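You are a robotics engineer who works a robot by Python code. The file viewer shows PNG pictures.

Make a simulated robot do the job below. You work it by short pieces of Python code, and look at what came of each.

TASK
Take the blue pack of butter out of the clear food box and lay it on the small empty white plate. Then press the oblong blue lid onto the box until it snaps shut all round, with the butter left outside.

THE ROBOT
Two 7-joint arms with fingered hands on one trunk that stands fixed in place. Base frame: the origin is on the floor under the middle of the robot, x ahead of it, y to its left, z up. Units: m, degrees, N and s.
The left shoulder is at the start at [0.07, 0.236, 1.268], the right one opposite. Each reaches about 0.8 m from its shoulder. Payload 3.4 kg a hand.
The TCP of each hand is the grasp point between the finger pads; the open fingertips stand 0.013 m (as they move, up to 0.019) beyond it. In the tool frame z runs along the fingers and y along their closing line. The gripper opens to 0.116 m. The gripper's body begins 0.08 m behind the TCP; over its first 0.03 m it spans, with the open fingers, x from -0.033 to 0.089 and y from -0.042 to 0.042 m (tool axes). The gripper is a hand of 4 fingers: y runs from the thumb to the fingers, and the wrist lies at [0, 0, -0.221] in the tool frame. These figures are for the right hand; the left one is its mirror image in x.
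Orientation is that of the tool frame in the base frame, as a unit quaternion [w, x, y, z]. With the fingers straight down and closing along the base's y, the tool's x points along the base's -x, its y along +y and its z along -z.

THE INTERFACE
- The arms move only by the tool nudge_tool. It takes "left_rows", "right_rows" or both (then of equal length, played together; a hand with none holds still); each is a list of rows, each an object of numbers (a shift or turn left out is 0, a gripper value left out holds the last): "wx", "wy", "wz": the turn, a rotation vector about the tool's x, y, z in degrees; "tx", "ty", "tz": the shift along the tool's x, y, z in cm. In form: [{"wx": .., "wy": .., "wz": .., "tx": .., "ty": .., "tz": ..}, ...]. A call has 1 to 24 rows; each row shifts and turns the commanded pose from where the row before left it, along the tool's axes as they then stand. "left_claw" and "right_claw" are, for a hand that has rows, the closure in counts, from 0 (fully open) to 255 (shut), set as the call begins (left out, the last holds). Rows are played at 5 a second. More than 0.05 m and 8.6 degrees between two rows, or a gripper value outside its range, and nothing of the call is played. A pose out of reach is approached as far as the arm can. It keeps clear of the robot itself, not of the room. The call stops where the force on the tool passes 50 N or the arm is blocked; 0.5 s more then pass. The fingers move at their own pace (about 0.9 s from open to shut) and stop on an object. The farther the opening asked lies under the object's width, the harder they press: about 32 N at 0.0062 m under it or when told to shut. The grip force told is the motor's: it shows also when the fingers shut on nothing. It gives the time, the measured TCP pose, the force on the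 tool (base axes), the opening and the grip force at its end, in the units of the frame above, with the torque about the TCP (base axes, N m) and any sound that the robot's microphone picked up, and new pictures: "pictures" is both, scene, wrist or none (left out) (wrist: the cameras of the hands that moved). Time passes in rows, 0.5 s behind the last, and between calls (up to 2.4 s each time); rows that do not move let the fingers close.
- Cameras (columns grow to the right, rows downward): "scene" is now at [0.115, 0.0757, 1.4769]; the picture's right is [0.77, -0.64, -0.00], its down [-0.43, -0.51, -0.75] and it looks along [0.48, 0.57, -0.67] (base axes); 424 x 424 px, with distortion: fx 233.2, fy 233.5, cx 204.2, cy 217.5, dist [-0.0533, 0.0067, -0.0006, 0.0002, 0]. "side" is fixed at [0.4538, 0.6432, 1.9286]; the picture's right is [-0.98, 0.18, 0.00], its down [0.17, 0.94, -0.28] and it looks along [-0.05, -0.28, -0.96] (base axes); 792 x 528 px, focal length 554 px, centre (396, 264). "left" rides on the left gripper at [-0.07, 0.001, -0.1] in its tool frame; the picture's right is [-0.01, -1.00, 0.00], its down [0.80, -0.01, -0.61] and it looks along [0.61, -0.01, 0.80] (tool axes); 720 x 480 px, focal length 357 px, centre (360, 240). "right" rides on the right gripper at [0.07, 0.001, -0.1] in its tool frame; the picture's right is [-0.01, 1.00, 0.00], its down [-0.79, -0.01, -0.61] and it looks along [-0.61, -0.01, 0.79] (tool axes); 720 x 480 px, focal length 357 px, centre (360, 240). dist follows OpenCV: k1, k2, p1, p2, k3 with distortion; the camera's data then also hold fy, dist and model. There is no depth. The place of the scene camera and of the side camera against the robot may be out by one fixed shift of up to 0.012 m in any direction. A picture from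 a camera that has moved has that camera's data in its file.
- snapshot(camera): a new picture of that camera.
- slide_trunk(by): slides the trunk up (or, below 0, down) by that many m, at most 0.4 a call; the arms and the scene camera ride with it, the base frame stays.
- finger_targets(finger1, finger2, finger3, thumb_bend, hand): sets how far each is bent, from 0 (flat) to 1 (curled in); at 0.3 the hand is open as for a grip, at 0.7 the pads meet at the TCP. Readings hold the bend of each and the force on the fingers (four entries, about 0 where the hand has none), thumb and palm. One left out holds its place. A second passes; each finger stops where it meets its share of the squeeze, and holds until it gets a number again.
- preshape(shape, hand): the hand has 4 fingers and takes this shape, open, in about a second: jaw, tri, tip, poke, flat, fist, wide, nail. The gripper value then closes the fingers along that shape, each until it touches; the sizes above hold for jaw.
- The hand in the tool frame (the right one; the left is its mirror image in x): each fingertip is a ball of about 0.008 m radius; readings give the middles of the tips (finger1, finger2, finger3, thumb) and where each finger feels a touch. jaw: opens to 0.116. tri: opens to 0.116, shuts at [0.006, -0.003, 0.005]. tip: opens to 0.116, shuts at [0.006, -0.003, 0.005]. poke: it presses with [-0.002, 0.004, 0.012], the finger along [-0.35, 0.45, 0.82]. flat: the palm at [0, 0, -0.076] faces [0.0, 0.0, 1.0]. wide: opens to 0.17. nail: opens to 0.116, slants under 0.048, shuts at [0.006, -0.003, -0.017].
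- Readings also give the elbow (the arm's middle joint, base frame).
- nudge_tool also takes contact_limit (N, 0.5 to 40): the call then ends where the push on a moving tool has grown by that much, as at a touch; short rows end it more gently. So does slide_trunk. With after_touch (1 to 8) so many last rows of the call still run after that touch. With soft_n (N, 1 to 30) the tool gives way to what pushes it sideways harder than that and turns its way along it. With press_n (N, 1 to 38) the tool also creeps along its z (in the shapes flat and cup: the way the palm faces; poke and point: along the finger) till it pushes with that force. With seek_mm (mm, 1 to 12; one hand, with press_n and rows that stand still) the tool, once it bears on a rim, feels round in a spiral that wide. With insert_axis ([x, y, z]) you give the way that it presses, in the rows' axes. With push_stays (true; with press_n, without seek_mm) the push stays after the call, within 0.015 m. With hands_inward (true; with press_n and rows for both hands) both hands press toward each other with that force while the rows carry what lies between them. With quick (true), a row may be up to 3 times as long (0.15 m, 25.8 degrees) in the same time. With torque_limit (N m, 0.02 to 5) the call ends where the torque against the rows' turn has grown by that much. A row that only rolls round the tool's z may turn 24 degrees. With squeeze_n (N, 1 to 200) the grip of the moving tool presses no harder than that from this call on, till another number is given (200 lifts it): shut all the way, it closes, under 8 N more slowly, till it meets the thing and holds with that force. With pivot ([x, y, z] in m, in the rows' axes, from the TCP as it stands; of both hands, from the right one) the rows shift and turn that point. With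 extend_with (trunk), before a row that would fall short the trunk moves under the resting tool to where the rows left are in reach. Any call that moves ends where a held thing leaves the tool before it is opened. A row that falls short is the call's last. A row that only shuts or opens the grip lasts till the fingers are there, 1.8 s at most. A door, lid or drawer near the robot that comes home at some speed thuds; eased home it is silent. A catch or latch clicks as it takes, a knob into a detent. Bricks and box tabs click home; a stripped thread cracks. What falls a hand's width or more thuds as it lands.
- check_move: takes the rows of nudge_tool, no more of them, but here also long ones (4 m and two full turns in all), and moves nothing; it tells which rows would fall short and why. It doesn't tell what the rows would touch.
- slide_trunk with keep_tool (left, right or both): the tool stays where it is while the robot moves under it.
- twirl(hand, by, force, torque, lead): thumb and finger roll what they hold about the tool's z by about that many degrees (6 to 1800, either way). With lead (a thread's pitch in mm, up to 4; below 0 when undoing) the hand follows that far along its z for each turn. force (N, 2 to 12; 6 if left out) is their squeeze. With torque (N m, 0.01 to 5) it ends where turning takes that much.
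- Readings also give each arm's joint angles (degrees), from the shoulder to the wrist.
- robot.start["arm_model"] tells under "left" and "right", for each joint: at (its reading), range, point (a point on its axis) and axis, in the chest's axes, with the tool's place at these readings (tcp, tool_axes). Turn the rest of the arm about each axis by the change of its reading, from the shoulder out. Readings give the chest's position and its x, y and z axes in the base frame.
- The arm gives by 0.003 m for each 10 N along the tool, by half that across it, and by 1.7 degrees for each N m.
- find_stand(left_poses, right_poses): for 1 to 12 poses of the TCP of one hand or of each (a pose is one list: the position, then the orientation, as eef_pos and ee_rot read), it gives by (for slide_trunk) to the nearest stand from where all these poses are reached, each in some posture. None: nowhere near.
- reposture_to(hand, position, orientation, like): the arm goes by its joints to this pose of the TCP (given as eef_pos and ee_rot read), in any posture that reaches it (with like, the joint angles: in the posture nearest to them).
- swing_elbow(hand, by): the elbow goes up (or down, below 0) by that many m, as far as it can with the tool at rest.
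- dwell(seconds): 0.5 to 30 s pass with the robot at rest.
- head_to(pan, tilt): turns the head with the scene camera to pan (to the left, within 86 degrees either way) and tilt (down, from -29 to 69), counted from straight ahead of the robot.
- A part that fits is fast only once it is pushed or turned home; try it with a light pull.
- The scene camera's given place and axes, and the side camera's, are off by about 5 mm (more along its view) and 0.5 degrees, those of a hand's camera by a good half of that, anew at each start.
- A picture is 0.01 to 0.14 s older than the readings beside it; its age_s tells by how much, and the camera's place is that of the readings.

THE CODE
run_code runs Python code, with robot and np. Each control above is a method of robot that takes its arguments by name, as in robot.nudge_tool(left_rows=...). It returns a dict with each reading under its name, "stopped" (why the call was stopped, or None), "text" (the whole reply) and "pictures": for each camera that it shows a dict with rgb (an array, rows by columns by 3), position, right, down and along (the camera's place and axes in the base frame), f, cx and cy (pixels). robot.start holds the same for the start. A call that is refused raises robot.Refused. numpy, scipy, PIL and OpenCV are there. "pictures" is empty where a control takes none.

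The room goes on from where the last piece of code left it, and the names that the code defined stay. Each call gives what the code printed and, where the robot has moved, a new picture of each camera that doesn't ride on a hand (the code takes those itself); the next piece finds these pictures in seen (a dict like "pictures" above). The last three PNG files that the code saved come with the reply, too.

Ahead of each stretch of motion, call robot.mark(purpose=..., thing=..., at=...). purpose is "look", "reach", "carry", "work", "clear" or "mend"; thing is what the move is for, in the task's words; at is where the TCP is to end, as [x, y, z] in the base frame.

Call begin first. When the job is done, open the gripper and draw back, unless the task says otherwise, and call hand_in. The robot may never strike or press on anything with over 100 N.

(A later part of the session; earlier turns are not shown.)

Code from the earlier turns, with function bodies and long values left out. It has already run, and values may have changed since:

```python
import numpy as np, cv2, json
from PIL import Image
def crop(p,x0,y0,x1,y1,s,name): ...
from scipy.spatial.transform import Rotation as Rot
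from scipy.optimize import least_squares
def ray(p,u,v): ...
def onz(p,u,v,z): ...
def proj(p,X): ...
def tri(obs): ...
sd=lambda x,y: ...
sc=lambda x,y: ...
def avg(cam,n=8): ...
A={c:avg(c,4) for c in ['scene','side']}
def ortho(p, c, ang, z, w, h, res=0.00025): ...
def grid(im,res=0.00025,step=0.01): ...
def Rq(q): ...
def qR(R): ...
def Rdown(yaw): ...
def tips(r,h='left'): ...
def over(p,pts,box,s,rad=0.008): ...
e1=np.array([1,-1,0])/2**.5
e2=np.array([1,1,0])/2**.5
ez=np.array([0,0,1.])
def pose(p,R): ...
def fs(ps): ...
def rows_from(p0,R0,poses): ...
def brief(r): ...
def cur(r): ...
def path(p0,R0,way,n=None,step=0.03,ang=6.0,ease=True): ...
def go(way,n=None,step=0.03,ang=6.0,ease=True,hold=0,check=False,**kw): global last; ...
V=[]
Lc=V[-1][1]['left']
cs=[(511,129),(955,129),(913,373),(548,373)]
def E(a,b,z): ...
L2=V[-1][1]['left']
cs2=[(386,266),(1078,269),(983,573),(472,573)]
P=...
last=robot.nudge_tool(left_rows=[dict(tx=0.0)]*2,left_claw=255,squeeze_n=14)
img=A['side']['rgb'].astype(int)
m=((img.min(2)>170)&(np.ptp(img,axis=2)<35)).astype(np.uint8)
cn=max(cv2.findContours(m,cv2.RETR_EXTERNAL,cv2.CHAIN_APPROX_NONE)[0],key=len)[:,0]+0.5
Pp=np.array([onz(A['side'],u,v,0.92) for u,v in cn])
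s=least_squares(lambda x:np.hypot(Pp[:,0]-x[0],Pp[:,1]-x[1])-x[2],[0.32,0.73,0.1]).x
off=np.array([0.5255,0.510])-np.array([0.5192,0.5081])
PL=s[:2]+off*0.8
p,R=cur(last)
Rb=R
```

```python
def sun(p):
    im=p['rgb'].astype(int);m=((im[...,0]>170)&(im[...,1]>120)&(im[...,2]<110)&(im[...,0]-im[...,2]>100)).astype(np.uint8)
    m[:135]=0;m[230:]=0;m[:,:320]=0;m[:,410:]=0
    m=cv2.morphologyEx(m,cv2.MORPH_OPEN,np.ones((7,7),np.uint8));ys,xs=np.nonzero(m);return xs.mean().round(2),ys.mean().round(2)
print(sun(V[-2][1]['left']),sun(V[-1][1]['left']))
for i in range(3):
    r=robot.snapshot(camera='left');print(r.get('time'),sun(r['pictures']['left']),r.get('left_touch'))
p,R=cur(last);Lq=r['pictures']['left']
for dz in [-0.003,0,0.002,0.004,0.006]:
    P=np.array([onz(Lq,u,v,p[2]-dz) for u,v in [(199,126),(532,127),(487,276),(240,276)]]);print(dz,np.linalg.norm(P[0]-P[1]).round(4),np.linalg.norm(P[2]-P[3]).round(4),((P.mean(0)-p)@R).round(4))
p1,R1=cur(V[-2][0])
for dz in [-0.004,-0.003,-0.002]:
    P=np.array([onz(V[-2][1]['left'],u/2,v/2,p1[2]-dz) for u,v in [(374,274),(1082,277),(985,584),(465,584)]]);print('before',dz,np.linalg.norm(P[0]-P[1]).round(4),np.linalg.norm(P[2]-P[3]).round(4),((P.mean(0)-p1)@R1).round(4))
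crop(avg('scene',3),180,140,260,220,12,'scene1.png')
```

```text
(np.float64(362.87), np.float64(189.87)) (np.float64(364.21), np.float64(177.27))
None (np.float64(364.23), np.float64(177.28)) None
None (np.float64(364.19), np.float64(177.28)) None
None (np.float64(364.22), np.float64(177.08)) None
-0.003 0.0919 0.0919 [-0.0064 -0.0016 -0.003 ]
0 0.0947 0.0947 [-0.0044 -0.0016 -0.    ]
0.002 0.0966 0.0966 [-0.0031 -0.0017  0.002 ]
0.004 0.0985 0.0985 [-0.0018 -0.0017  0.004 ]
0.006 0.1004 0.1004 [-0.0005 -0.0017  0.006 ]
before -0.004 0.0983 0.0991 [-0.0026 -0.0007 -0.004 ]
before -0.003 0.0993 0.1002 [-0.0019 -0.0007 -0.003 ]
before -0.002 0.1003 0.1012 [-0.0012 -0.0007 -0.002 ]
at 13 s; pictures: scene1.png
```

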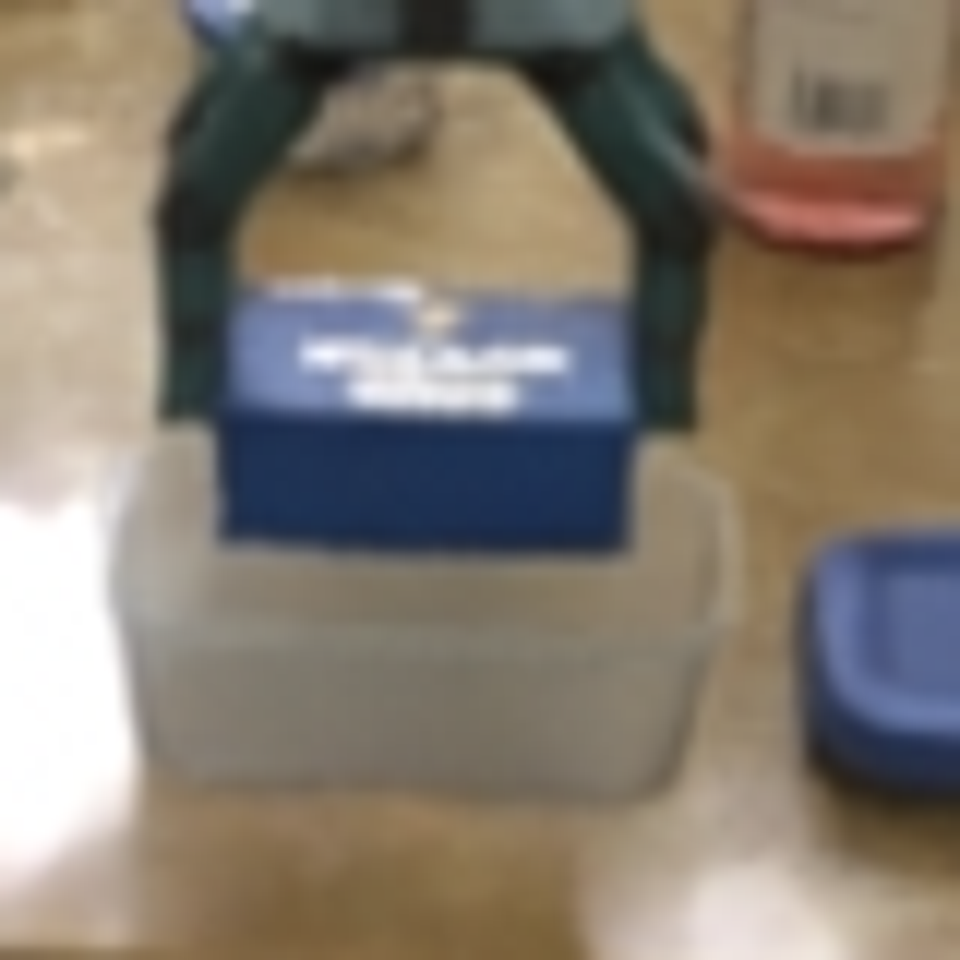

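```python
last=robot.dwell(seconds=1.0);brief(last);print(last['left_fingertips'])
print(sun(robot.snapshot(camera='left')['pictures']['left']))
```

```text
t 14.2 stopped None pos [0.5256, 0.5091, 1.0251] q [-0.001, -0.389, 0.921, -0.003]
 F [0.2, -0.4, -1.9] T [0.02, 0.0, 0.04] gap 0.0999 grip 14.0 ff [12.0, 11.8, 11.6, 0.1, 12.1, 0.1]
 joints [-45.0, 133.8, 20.7, 56.3, -47.0, 82.4, -55.7] elbow [0.2276, 0.4266, 1.2694] chest [0.0031, 0.0017, 1.1488]
  left_mean force [0.0, -0.11, -2.73]
  left_touch [[-0.0192, 0.0497, 0.0044], [0.0189, 0.0496, 0.0047], [0.0189, -0.0498, 0.0037], [-0.0188, -0.0497, 0.0037]]
  right_mean force [0.04, -0.28, -0.05]
[[-0.0188, 0.0552, 0.006], [0.0185, 0.0548, 0.0059], [0.0186, -0.0559, 0.0044], [-0.0186, -0.0558, 0.0052]]
(np.float64(364.19), np.float64(177.28))
at 14 s; pictures: scene, side
```

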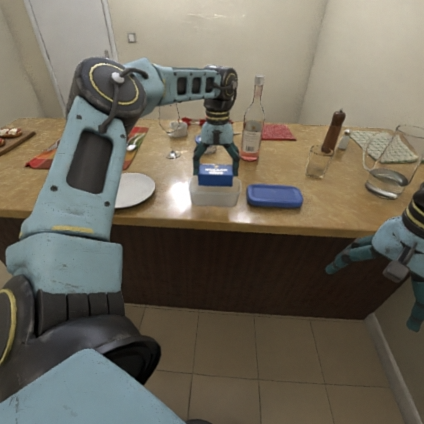

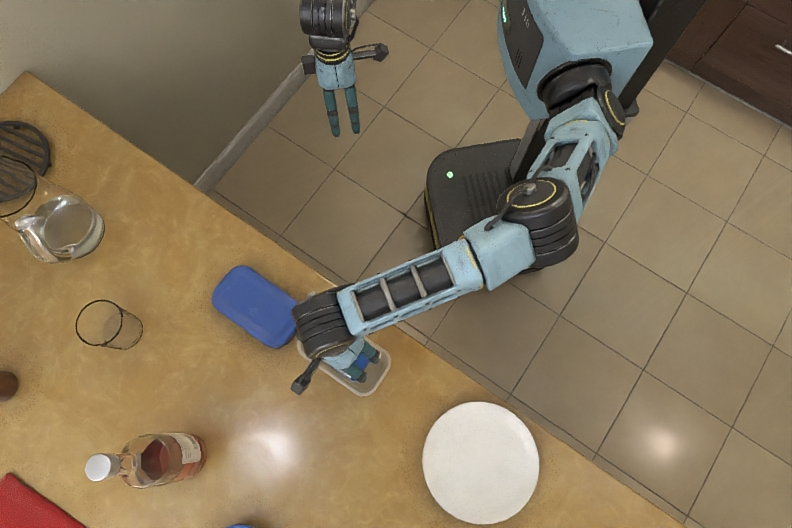

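```python
p,R=cur(last);Rb=Rdown(135.5)
PL=np.array([0.3245,0.727])
tgt=np.array([PL[0],PL[1],0.975])
mid=p+(tgt-p)*0.47;mid[2]=1.026
r=go([(mid,Rb),(tgt+0.012*e1+0.012*ez,Rb),(tgt,Rb)],n=18)
V.append((last,{c:robot.snapshot(camera=c)['pictures'][c] for c in ['left']}))
print(sun(V[-1][1]['left']))
Image.fromarray(V[-1][1]['left']['rgb']).save('l1.png')
```

```text
t 19.1 stopped None pos [0.3257, 0.7276, 0.9756] q [0.001, -0.386, 0.923, 0.001]
 F [0.5, -1.1, -3.7] T [0.02, 0.01, -0.01] gap 0.0999 grip 13.8 ff [12.1, 11.9, 12.1, 0.0, 12.0, 0.0]
 joints [-13.2, 104.4, -4.4, 47.9, -67.7, 86.2, -86.4] elbow [0.1125, 0.5032, 1.2085] chest [0.0039, 0.0038, 1.1498]
  left_touch [[-0.019, 0.0502, 0.0034], [0.0195, 0.0504, 0.004], [0.019, -0.0502, 0.0041], [-0.0188, -0.0502, 0.0044]]
  left joints allow a turn about the tool's z of [80.0, -270.0]
(np.float64(364.27), np.float64(176.67))
at 19 s; pictures: scene, side, l1.png
```

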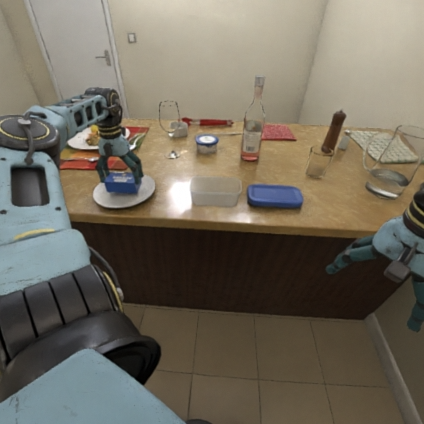

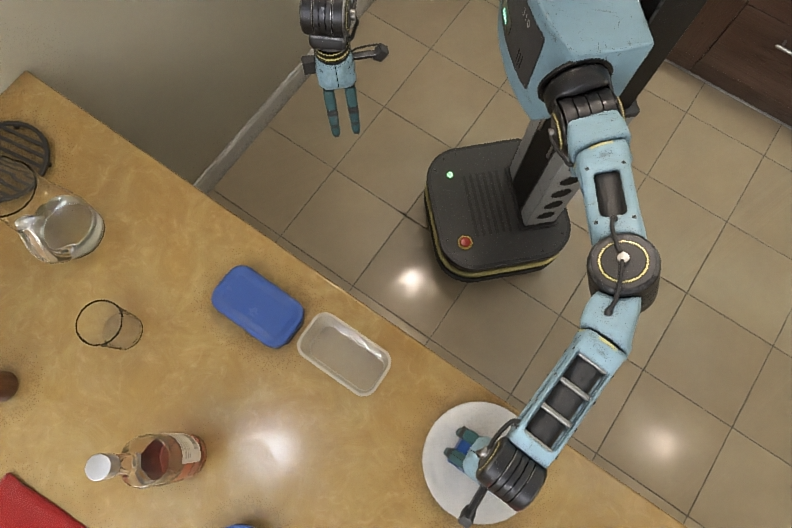

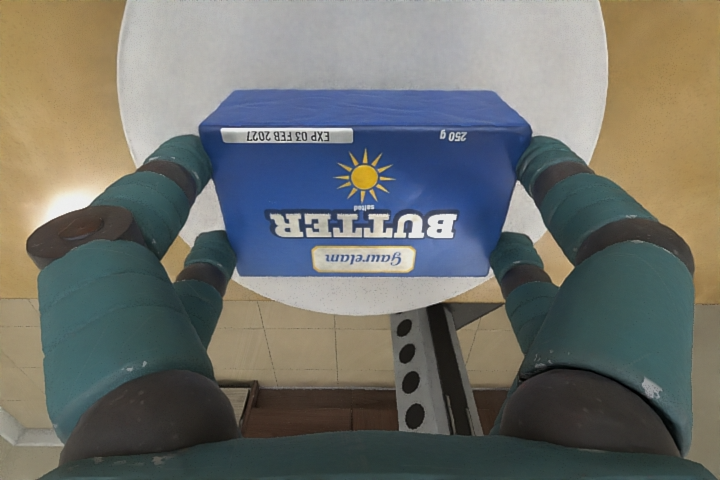

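```python
p,R=cur(last)
r=go([(np.array([p[0],p[1],0.948]),R)],n=7,ease=False,contact_limit=3)
Image.fromarray(robot.snapshot(camera='left')['pictures']['left']['rgb']).save('l1.png')
# box and lid from the side camera while nothing hides them
A2={c:avg(c,6) for c in ['scene','side']}
crop(A2['scene'],180,160,310,220,10,'scene1.png')
crop(A2['side'],200,255,400,405,6,'side1.png')
```

```text
t 20.9 stopped stopped in row 7 (left hand): the force on the tool changed by as much as was asked; the commanded pose now lies on the row's line, as far along as the tool got pos [0.3252, 0.7265, 0.9591] q [0.001, -0.386, 0.923, 0.001]
 F [0.3, -0.5, -0.9] T [-0.06, -0.03, 0.02] gap 0.0999 grip 14.1 ff [11.9, 11.7, 12.2, 0.0, 12.0, 0.0]
 joints [-14.9, 103.2, -4.1, 48.2, -67.6, 84.3, -86.3] elbow [0.113, 0.5032, 1.1995] chest [0.004, 0.0036, 1.1497]
  left_touch [[-0.0187, 0.0504, 0.0034], [0.0186, 0.0496, 0.0036], [0.0183, -0.0505, 0.0033], [-0.0195, -0.0498, 0.0037]]
  left joints allow a turn about the tool's z of [80.0, -270.0]
  stopped in row 7 (left hand) the force on the tool changed by as much as was asked; the commanded pose now lies on the row's line, as far along as the tool got
at 21 s; pictures: scene, side, l1.png, scene1.png, side1.png
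```

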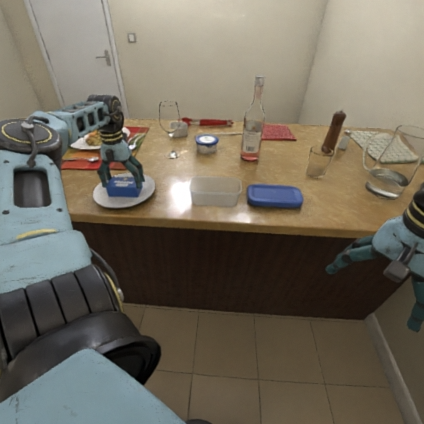

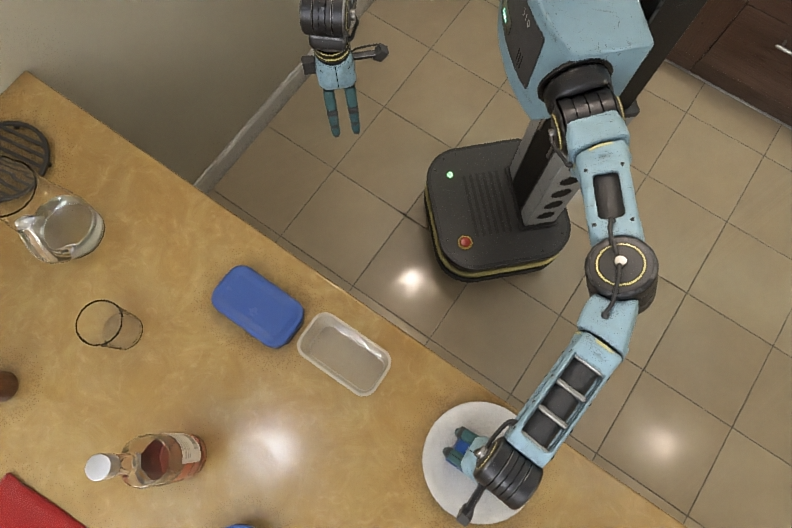

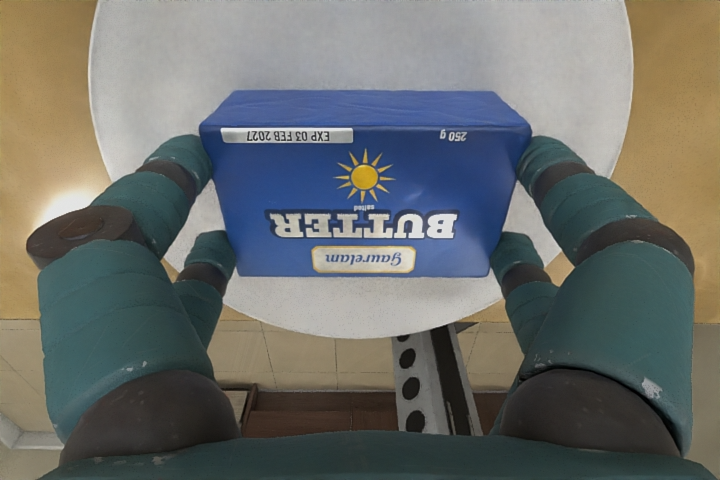

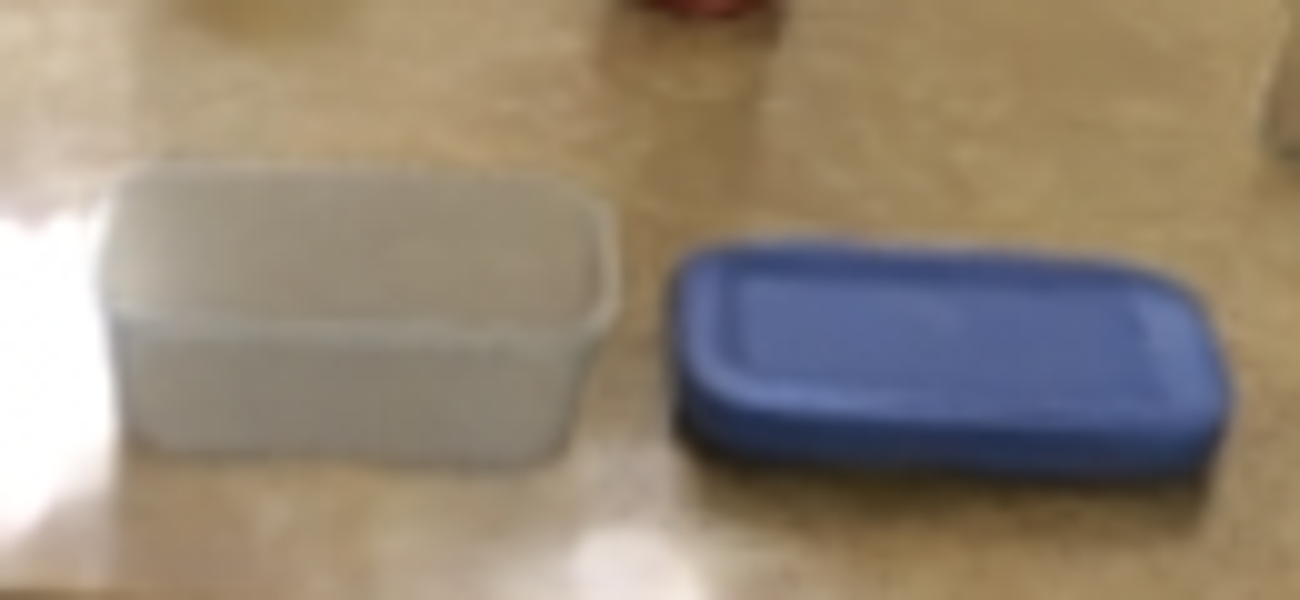

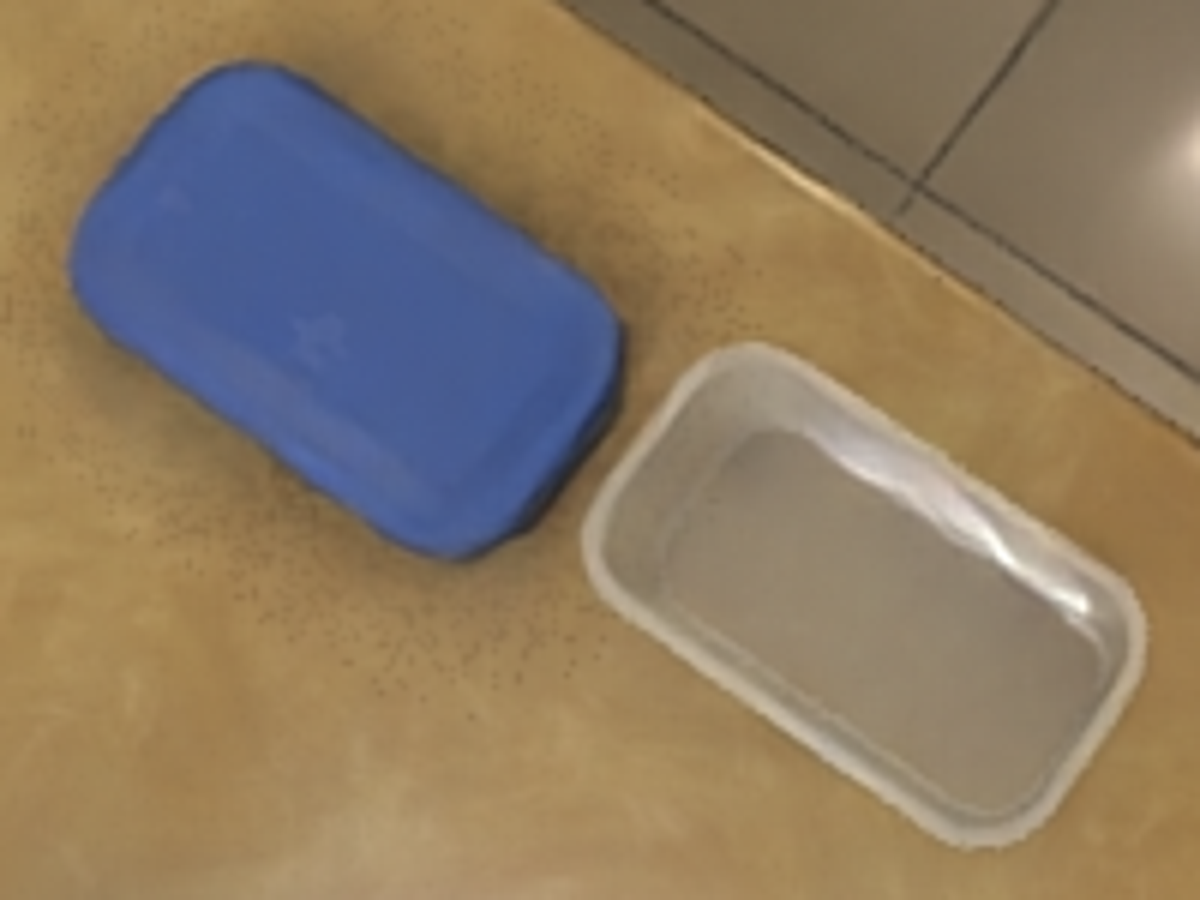

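```python
Rc=avg('right',6)
Image.fromarray(Rc['rgb']).save('r1.png')
crop(Rc,600,240,720,380,8,'r2.png')
a=np.array(Image.fromarray(V[2][1]['left']['rgb'][10:210,590:720]).resize((650,1000),Image.BICUBIC))
b=np.array(Image.fromarray(V[4][1]['left']['rgb'][0:200,520:650]).resize((650,1000),Image.BICUBIC))
Image.fromarray((255*(np.hstack([a,b])/255.)**0.6).astype(np.uint8)).save('l2.png')
print(proj(Rc,[E(0.201,0.7515,0.93),E(0.011,0.7315,0.968)]))
```

```text
[[ 723.34602143  348.05941503]
 [1126.01499207  249.44594205]]
at 21 s; pictures: r1.png, r2.png, l2.png
```

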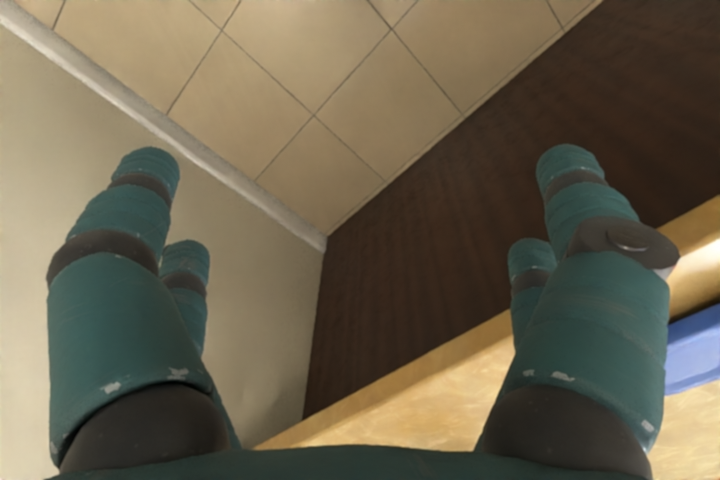

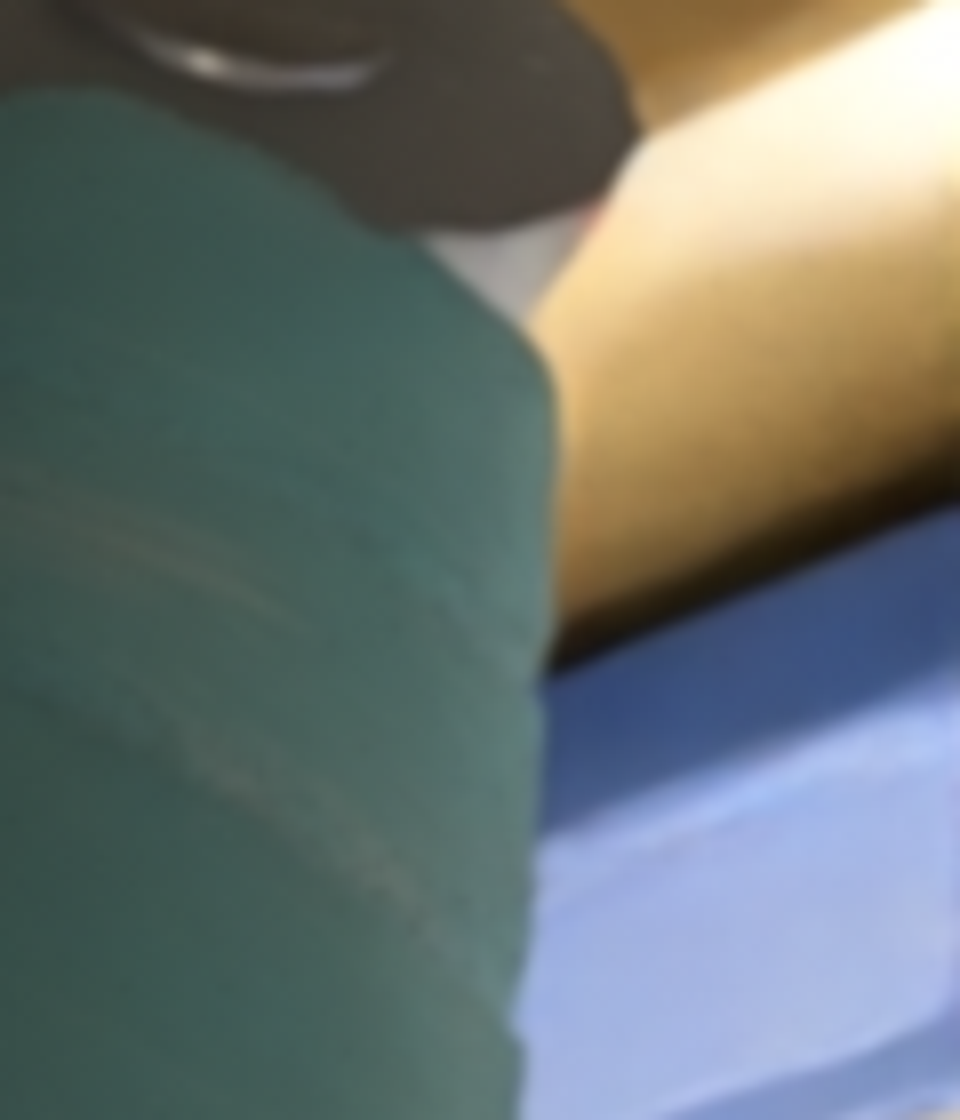

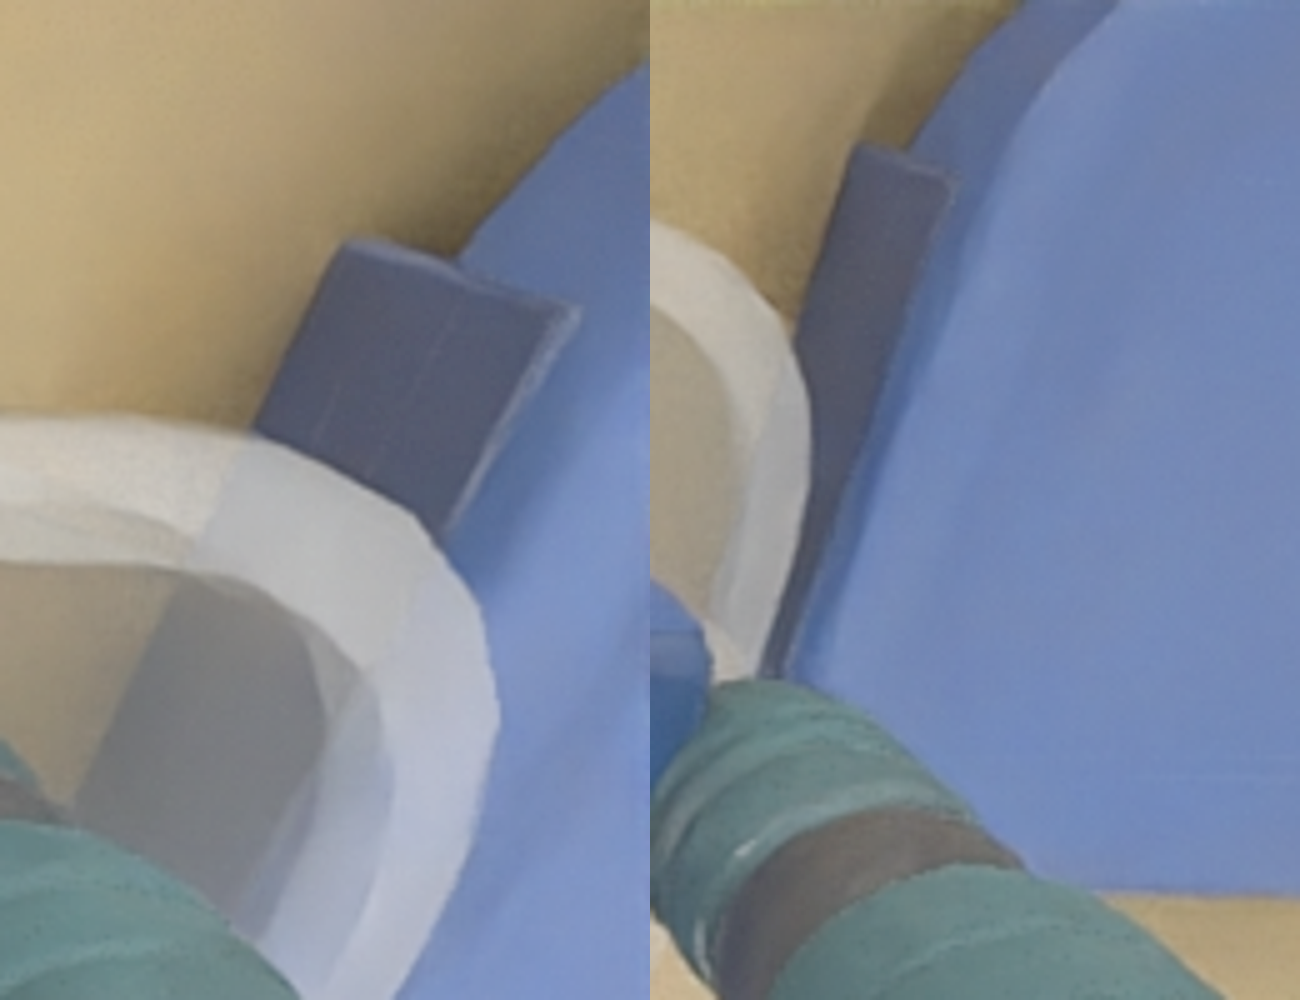

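```python
def one2(p,u,v,b):
    o,d=ray(p,u,v);X=o+d*(b-o@e2)/(d@e2);return np.array([X@e1,X@e2,X[2]]).round(4)
def ee(X): return np.array([X@e1,X@e2,X[2]]).round(4)
for nm,(x,y) in dict(shadow=(760,535),bottom=(760,588),top=(760,750),bandin=(760,805)).items():
    print(nm,[one2(Rc,600+x/8,240+y/8,b) for b in (0.700,0.7035)])
print('table edge right cam',[ee(onz(Rc,600+800/8,240+62/8,z)) for z in (0.905,0.91,0.915)])
print('table edge left cam',[ee(onz(L2,365,315.5,z)) for z in (0.905,0.91,0.915)],[ee(onz(Lc,365,236.5,z)) for z in (0.905,0.91,0.915)])
print('lid near top edge, left cam',[ee(onz(Lc,680,169.5,z)) for z in (0.925,0.93,0.935)],[ee(onz(L2,712,260,z)) for z in (0.925,0.93,0.935)])
print('tab',[ee(tri([(V[2][1]['left'],590+a[0]/5,10+a[1]/5),(V[4][1]['left'],520+(b[0]-650)/5,b[1]/5),(Lc,520+c[0]/5,c[1]/5)])[0]) for a,b,c in [((578,311),(958,181),(377,97)),((345,243),(857,144),(265,78))]])
a=grid(ortho(A2['side'],E(0.1,0.738,0)[:2],-45,0.925,0.40,0.14,0.0003),0.0003);b=grid(ortho(A2['side'],E(0.1,0.738,0)[:2],-45,0.96,0.40,0.14,0.0003),0.0003)
Image.fromarray(np.vstack([a,b])).save('o_box.png')
def Rlean(th,ph=0,yaw=45): return Rot.from_rotvec(-np.radians(th)*e2+np.radians(ph)*e1).as_matrix()@Rdown(yaw)
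PIN=np.array([0.019,0,0.005])
p,R=cur(last)
for th in [28,31,34,37,40]:
    Q=Rlean(th);t=E(0.201,0.7515,0.925)-Q@PIN;w=t-0.221*Q[:,2]
    way=[(p+0.06*ez,R),(E(0.0,0.74,1.06),Rlean(th*0.6,0,75)),(t+0.06*ez,Q),(t,Q),(t+0.07*ez,Q),(t+E(-0.19,-0.02,0.07),Q),(t+E(-0.19,-0.02,0.04),Q)]
    print(th,np.linalg.norm(w-np.array([0.071,0.2367,1.149])).round(4),robot.check_move(left_rows=rows_from(p,R,way))['text'].split('\n')[0])
```

```text
shadow [array([0.1987, 0.7   , 0.9128]), array([0.1984, 0.7035, 0.9108])]
bottom [array([0.2025, 0.7   , 0.9184]), array([0.2022, 0.7035, 0.9164])]
top [array([0.2135, 0.7   , 0.9348]), array([0.2133, 0.7035, 0.933 ])]
bandin [array([0.2171, 0.7   , 0.9402]), array([0.217 , 0.7035, 0.9384])]
table edge right cam [array([0.1719, 0.6376, 0.905 ]), array([0.1733, 0.6305, 0.91  ]), array([0.1747, 0.6234, 0.915 ])]
table edge left cam [array([0.0164, 0.6316, 0.905 ]), array([0.0161, 0.6374, 0.91  ]), array([0.0159, 0.6432, 0.915 ])] [array([0.0127, 0.6333, 0.905 ]), array([0.0126, 0.637 , 0.91  ]), array([0.0125, 0.6408, 0.915 ])]
lid near top edge, left cam [array([0.2023, 0.7008, 0.925 ]), array([0.1975, 0.7032, 0.93  ]), array([0.1926, 0.7057, 0.935 ])] [array([0.1767, 0.6966, 0.925 ]), array([0.17  , 0.7008, 0.93  ]), array([0.1634, 0.705 , 0.935 ])]
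tab [array([0.1145, 0.7785, 0.9351]), array([0.1142, 0.7785, 0.9144])]
28 0.5811 left hand would fall short: row 3, 4, 5 (row 3: joint 1, 2 at its end (1 is at the shoulder); short by 0.03 m and 4.0 degrees; another posture of the arm reaches the last pose; with extend_with the robot looks for a place from which the rows are in reach)
31 0.5771 left hand would fall short: row 3, 4, 5 (row 3: joint 1, 2 at its end (1 is at the shoulder); short by 0.02 m and 3.0 degrees; another posture of the arm reaches the last pose; with extend_with the robot looks for a place from which the rows are in reach)
34 0.5734 left hand would fall short: row 3, 4, 5 (row 3: joint 1, 2 at its end (1 is at the shoulder); short by 0.01 m and 1.0 degrees; another posture of the arm reaches the last pose; with extend_with the robot looks for a place from which the rows are in reach)
37 0.5701 left hand would fall short: row 4, 5 (row 4: joint 1, 2 at its end (1 is at the shoulder); short by 0.06 m and 0.0 degrees; another posture of the arm reaches the last pose; with extend_with the robot looks for a place from which the rows are in reach)
40 0.5672 left hand would fall short: row 4 (row 4: joint 1, 2 at its end (1 is at the shoulder); short by 0.04 m and 0.0 degrees; another posture of the arm reaches the last pose; with extend_with the robot looks for a place from which the rows are in reach)
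at 21 s; pictures: scene, side, o_box.png
```

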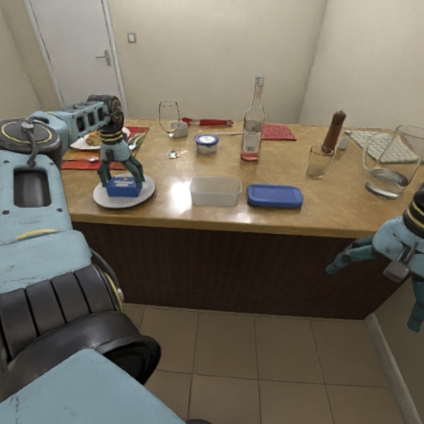

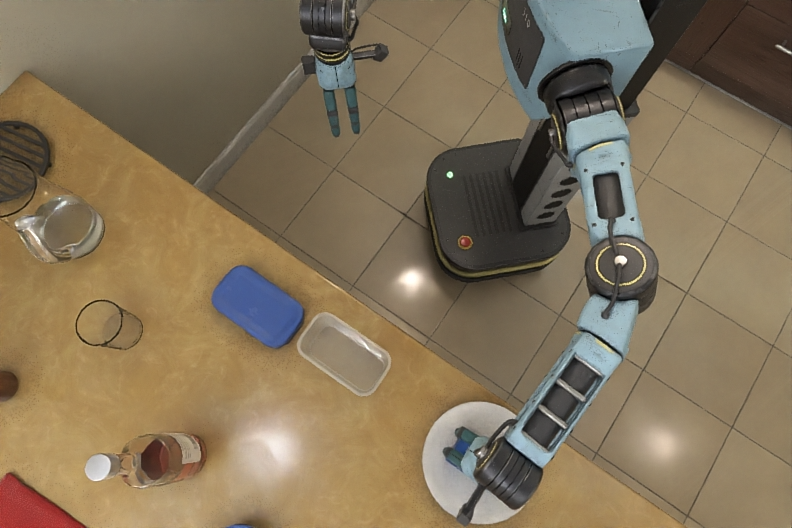

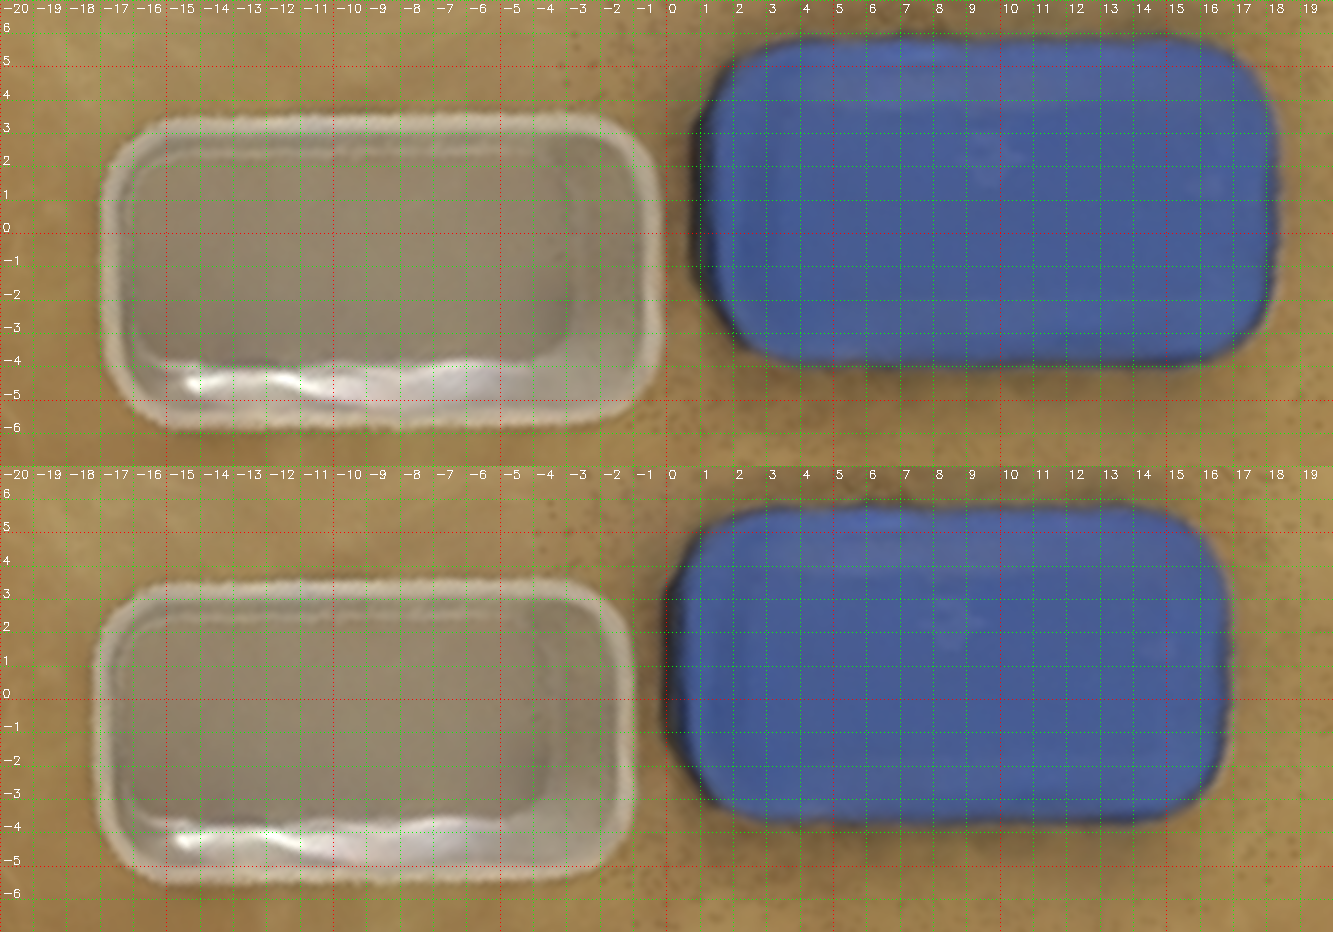

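```python
M=robot.start['arm_model']['left'];q0=np.array(M['at']);LIM=np.array(M['range'])
def fk(q,chest,allp=False):
    Rr=np.eye(3);t=np.zeros(3);pts=[]
    for i in range(7):
        a=np.array(M['axis'][i]);c=np.array(M['point'][i]);pts.append(Rr@c+t)
        Ri=Rot.from_rotvec(a/np.linalg.norm(a)*np.radians(q[i]-q0[i])).as_matrix()
        t=t+Rr@(c-Ri@c);Rr=Rr@Ri
    C=np.array(last['chest axes']).T
    p=chest+C@(Rr@np.array(M['tcp'])+t);R=C@Rr@np.array(M['tool_axes']).T
    return (p,R,[chest+C@x for x in pts]) if allp else (p,R)
ch=np.array(last['chest position'])
print(fk(last['left_joint angles'],ch)[0],last['left_eef_pos'])
def ik(p,R,like,chest=None,w=1e-5):
    chest=ch if chest is None else chest
    def f(q):
        a,B=fk(q,chest);return np.r_[a-p,0.2*Rot.from_matrix(B.T@R).as_rotvec(),w*(q-like)]
    s=least_squares(f,np.clip(like,LIM[:,0]+1,LIM[:,1]-1),bounds=(LIM[:,0],LIM[:,1]));return s.x,np.linalg.norm(s.fun[:6])
for th in [31,34,37,40]:
    Q=Rlean(th);t=E(0.201,0.7515,0.926)-Q@PIN
    q,e=ik(t,Q,np.array([90,25,-80,25,-90,60,-90.]));print(th,q.round(0),round(e,4))
Q=Rlean(36)
for nm,t,QQ in [('box lean',E(0.011,0.7315,0.98),Q),('box upright',E(0.011,0.7315,0.98),Rdown(45)),('box upright135',E(0.011,0.7315,0.98),Rdown(135))]:
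    q,e=ik(t,QQ,np.array([90,50,-80,45,-90,60,-90.]));print(nm,q.round(0),round(e,4))
p,R=cur(last);t=E(0.201,0.7515,0.926)-Q@PIN
import itertools,time
t0=time.time()
for a,b,z,le in itertools.product([-0.26,-0.18],[0.70,0.66,0.60],[1.0],[0,25,45]):
    way=[(p+0.045*ez,R),(E(a,b,z),Rlean(le,0,100)),(E(0.0,0.72,1.04),Rlean(36,0,55)),(t+0.06*ez,Q),(t,Q)]
    print(a,b,z,le,robot.check_move(left_rows=rows_from(p,R,way))['text'].split('\n')[0][:130])
print(time.time()-t0)
```

```text
[0.32396875 0.72601601 0.96106917] [0.3252, 0.7265, 0.9591]
31 [  84.   34.  -72.   23.  -79.   75. -151.] 0.0
34 [  82.   38.  -70.   29.  -77.   73. -150.] 0.0
37 [  80.   41.  -68.   33.  -75.   71. -150.] 0.0
40 [  78.   43.  -66.   36.  -73.   69. -151.] 0.0
box lean [  81.   80.  -77.   67.  -62.   75. -152.] 0.0
box upright [  95.   62.  -88.   58.  -92.   97. -138.] 0.0
box upright135 [ 95.  62. -87.  58. -92.  97. -48.] 0.0
-0.26 0.7 1.0 0 every row is in reach
-0.26 0.7 1.0 25 every row is in reach
-0.26 0.7 1.0 45 every row is in reach
-0.26 0.66 1.0 0 every row is in reach
-0.26 0.66 1.0 25 every row is in reach
-0.26 0.66 1.0 45 every row is in reach
-0.26 0.6 1.0 0 every row is in reach
-0.26 0.6 1.0 25 every row is in reach
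-0.26 0.6 1.0 45 every row is in reach
-0.18 0.7 1.0 0 every row is in reach
-0.18 0.7 1.0 25 every row is in reach
-0.18 0.7 1.0 45 every row is in reach
-0.18 0.66 1.0 0 every row is in reach
-0.18 0.66 1.0 25 every row is in reach
-0.18 0.66 1.0 45 every row is in reach
-0.18 0.6 1.0 0 every row is in reach
-0.18 0.6 1.0 25 every row is in reach
-0.18 0.6 1.0 45 every row is in reach
4.734372615814209
at 21 s; pictures: scene, side
```

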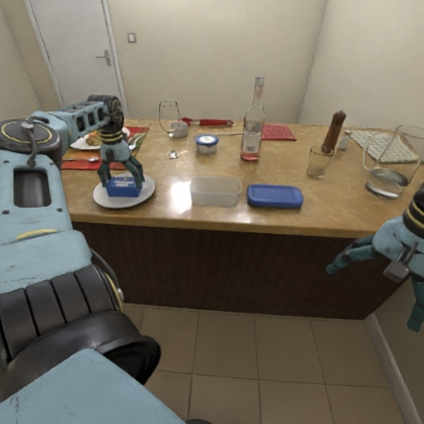

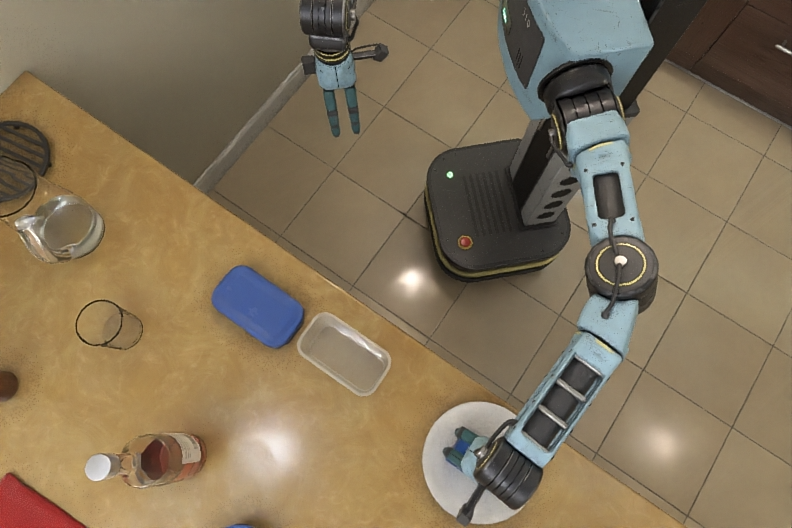

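```python
TH=36
p,R=cur(last);Q=Rlean(TH);tl=E(0.201,0.7515,0.928)-Q@PIN
def mk(b,z,n=21):
    way=[(p+0.035*ez,R),(E(-0.19,b,z),Rlean(12,0,103)),(E(0.03,0.7315,1.04),Q)]
    return [(p,R)]+path(p,R,way,n=n)
for b,z in [(0.72,1.02),(0.70,1.02),(0.68,1.02),(0.66,1.02),(0.64,1.02),(0.70,1.005),(0.68,1.005)]:
    ps=mk(b,z);rows=rows_from(p,R,ps+[(tl+0.06*ez,Q),(tl,Q)])
    mx=max(np.linalg.norm([r['wx'],r['wy'],r['wz']]) for r in rows[:-2]);ms=max(np.linalg.norm([r['tx'],r['ty'],r['tz']]) for r in rows[:-2])
    print(b,z,len(rows),round(mx,1),round(ms,1),robot.check_move(left_rows=rows)['text'].split('\n')[0][:160])
```

```text
0.72 1.02 24 6.2 2.2 every row is in reach
0.7 1.02 24 6.2 2.3 every row is in reach
0.68 1.02 24 6.2 2.5 every row is in reach
0.66 1.02 24 6.2 2.8 every row is in reach
0.64 1.02 24 6.2 3.1 every row is in reach
0.7 1.005 24 6.2 2.3 every row is in reach
0.68 1.005 24 6.2 2.5 every row is in reach
at 21 s; pictures: scene, side
```

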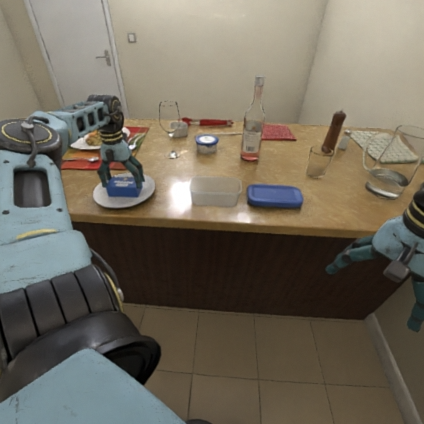

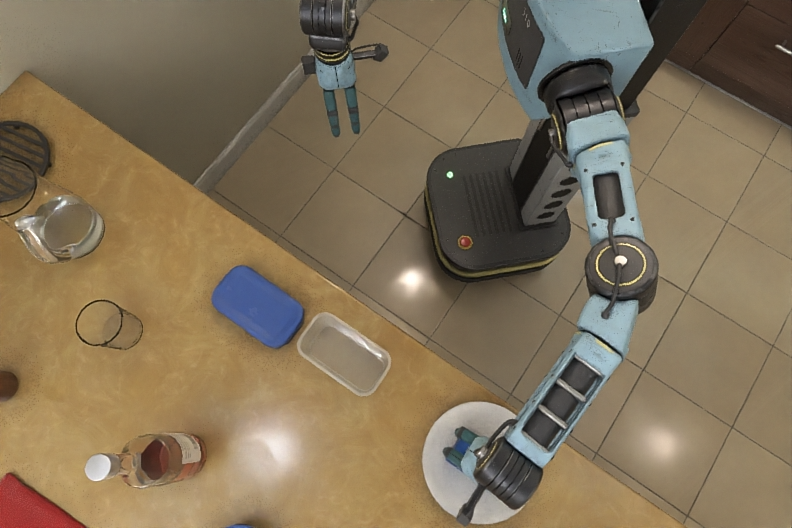

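```python
p,R=cur(last)
robot.mark(purpose='clear',thing='blue pack of butter',at=[float(v) for v in p+0.04*ez])
rows=[dict(tx=0.0)]+rows_from(p,R,path(p,R,[(p+0.04*ez,R)],n=3))
last=robot.nudge_tool(left_rows=rows,left_claw=0);brief(last)
Image.fromarray(robot.snapshot(camera='left')['pictures']['left']['rgb']).save('l0.png')
robot.mark(purpose='reach',thing='oblong blue lid',at=[float(v) for v in tl])
p,R=cur(last)
way=[(E(-0.19,0.70,1.02),Rlean(12,0,103)),(E(0.03,0.7315,1.04),Q)]
rows=rows_from(p,R,path(p,R,way,n=19)+[(tl+0.06*ez,Q),(tl,Q)])
txt=robot.check_move(left_rows=rows)['text'];print(txt)
if txt.startswith('every'):
    last=robot.nudge_tool(left_rows=rows[:-2]);brief(last)
    VB=(last,avg('left',4))
    Image.fromarray(over(VB[1],tips(last),(0,0,720,480),2)).save('l1.png')
```

```text
t 22.9 stopped None pos [0.3256, 0.7267, 0.9977] q [0.002, -0.386, 0.923, 0.002]
 F [-0.6, -0.4, -0.7] T [-0.01, 0.0, -0.02] gap 0.1158 grip 0.0 ff [0.0, 0.1, 0.0, 0.1, 0.0, 0.1]
 joints [-12.9, 106.4, -3.7, 46.5, -66.8, 88.6, -87.0] elbow [0.1161, 0.4995, 1.2165] chest [0.003, 0.0024, 1.1492]
  left joints allow a turn about the tool's z of [80.0, -270.0]
every row is in reach
left fingertips at the last pose, as now bent (base frame): [[0.741, 0.415, 0.951], [0.72, 0.436, 0.929], [0.626, 0.343, 0.93], [0.647, 0.32, 0.951]]
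t 27.8 stopped None pos [0.5385, 0.4973, 1.0406] q [0.284, 0.363, 0.879, -0.12]
 F [0.4, -0.1, -0.4] T [0.03, 0.0, 0.04] gap 0.1158 grip 0.0 ff [0.0, 0.0, 0.0, 0.1, 0.0, 0.1]
 joints [54.8, 66.1, -19.5, 65.1, -89.4, 96.3, -142.8] elbow [0.1855, 0.4817, 1.1008] chest [0.0035, 0.0021, 1.1492]
  left joints allow a turn about the tool's z of [20.0, -310.0]
at 28 s; pictures: scene, side, l0.png, l1.png
```

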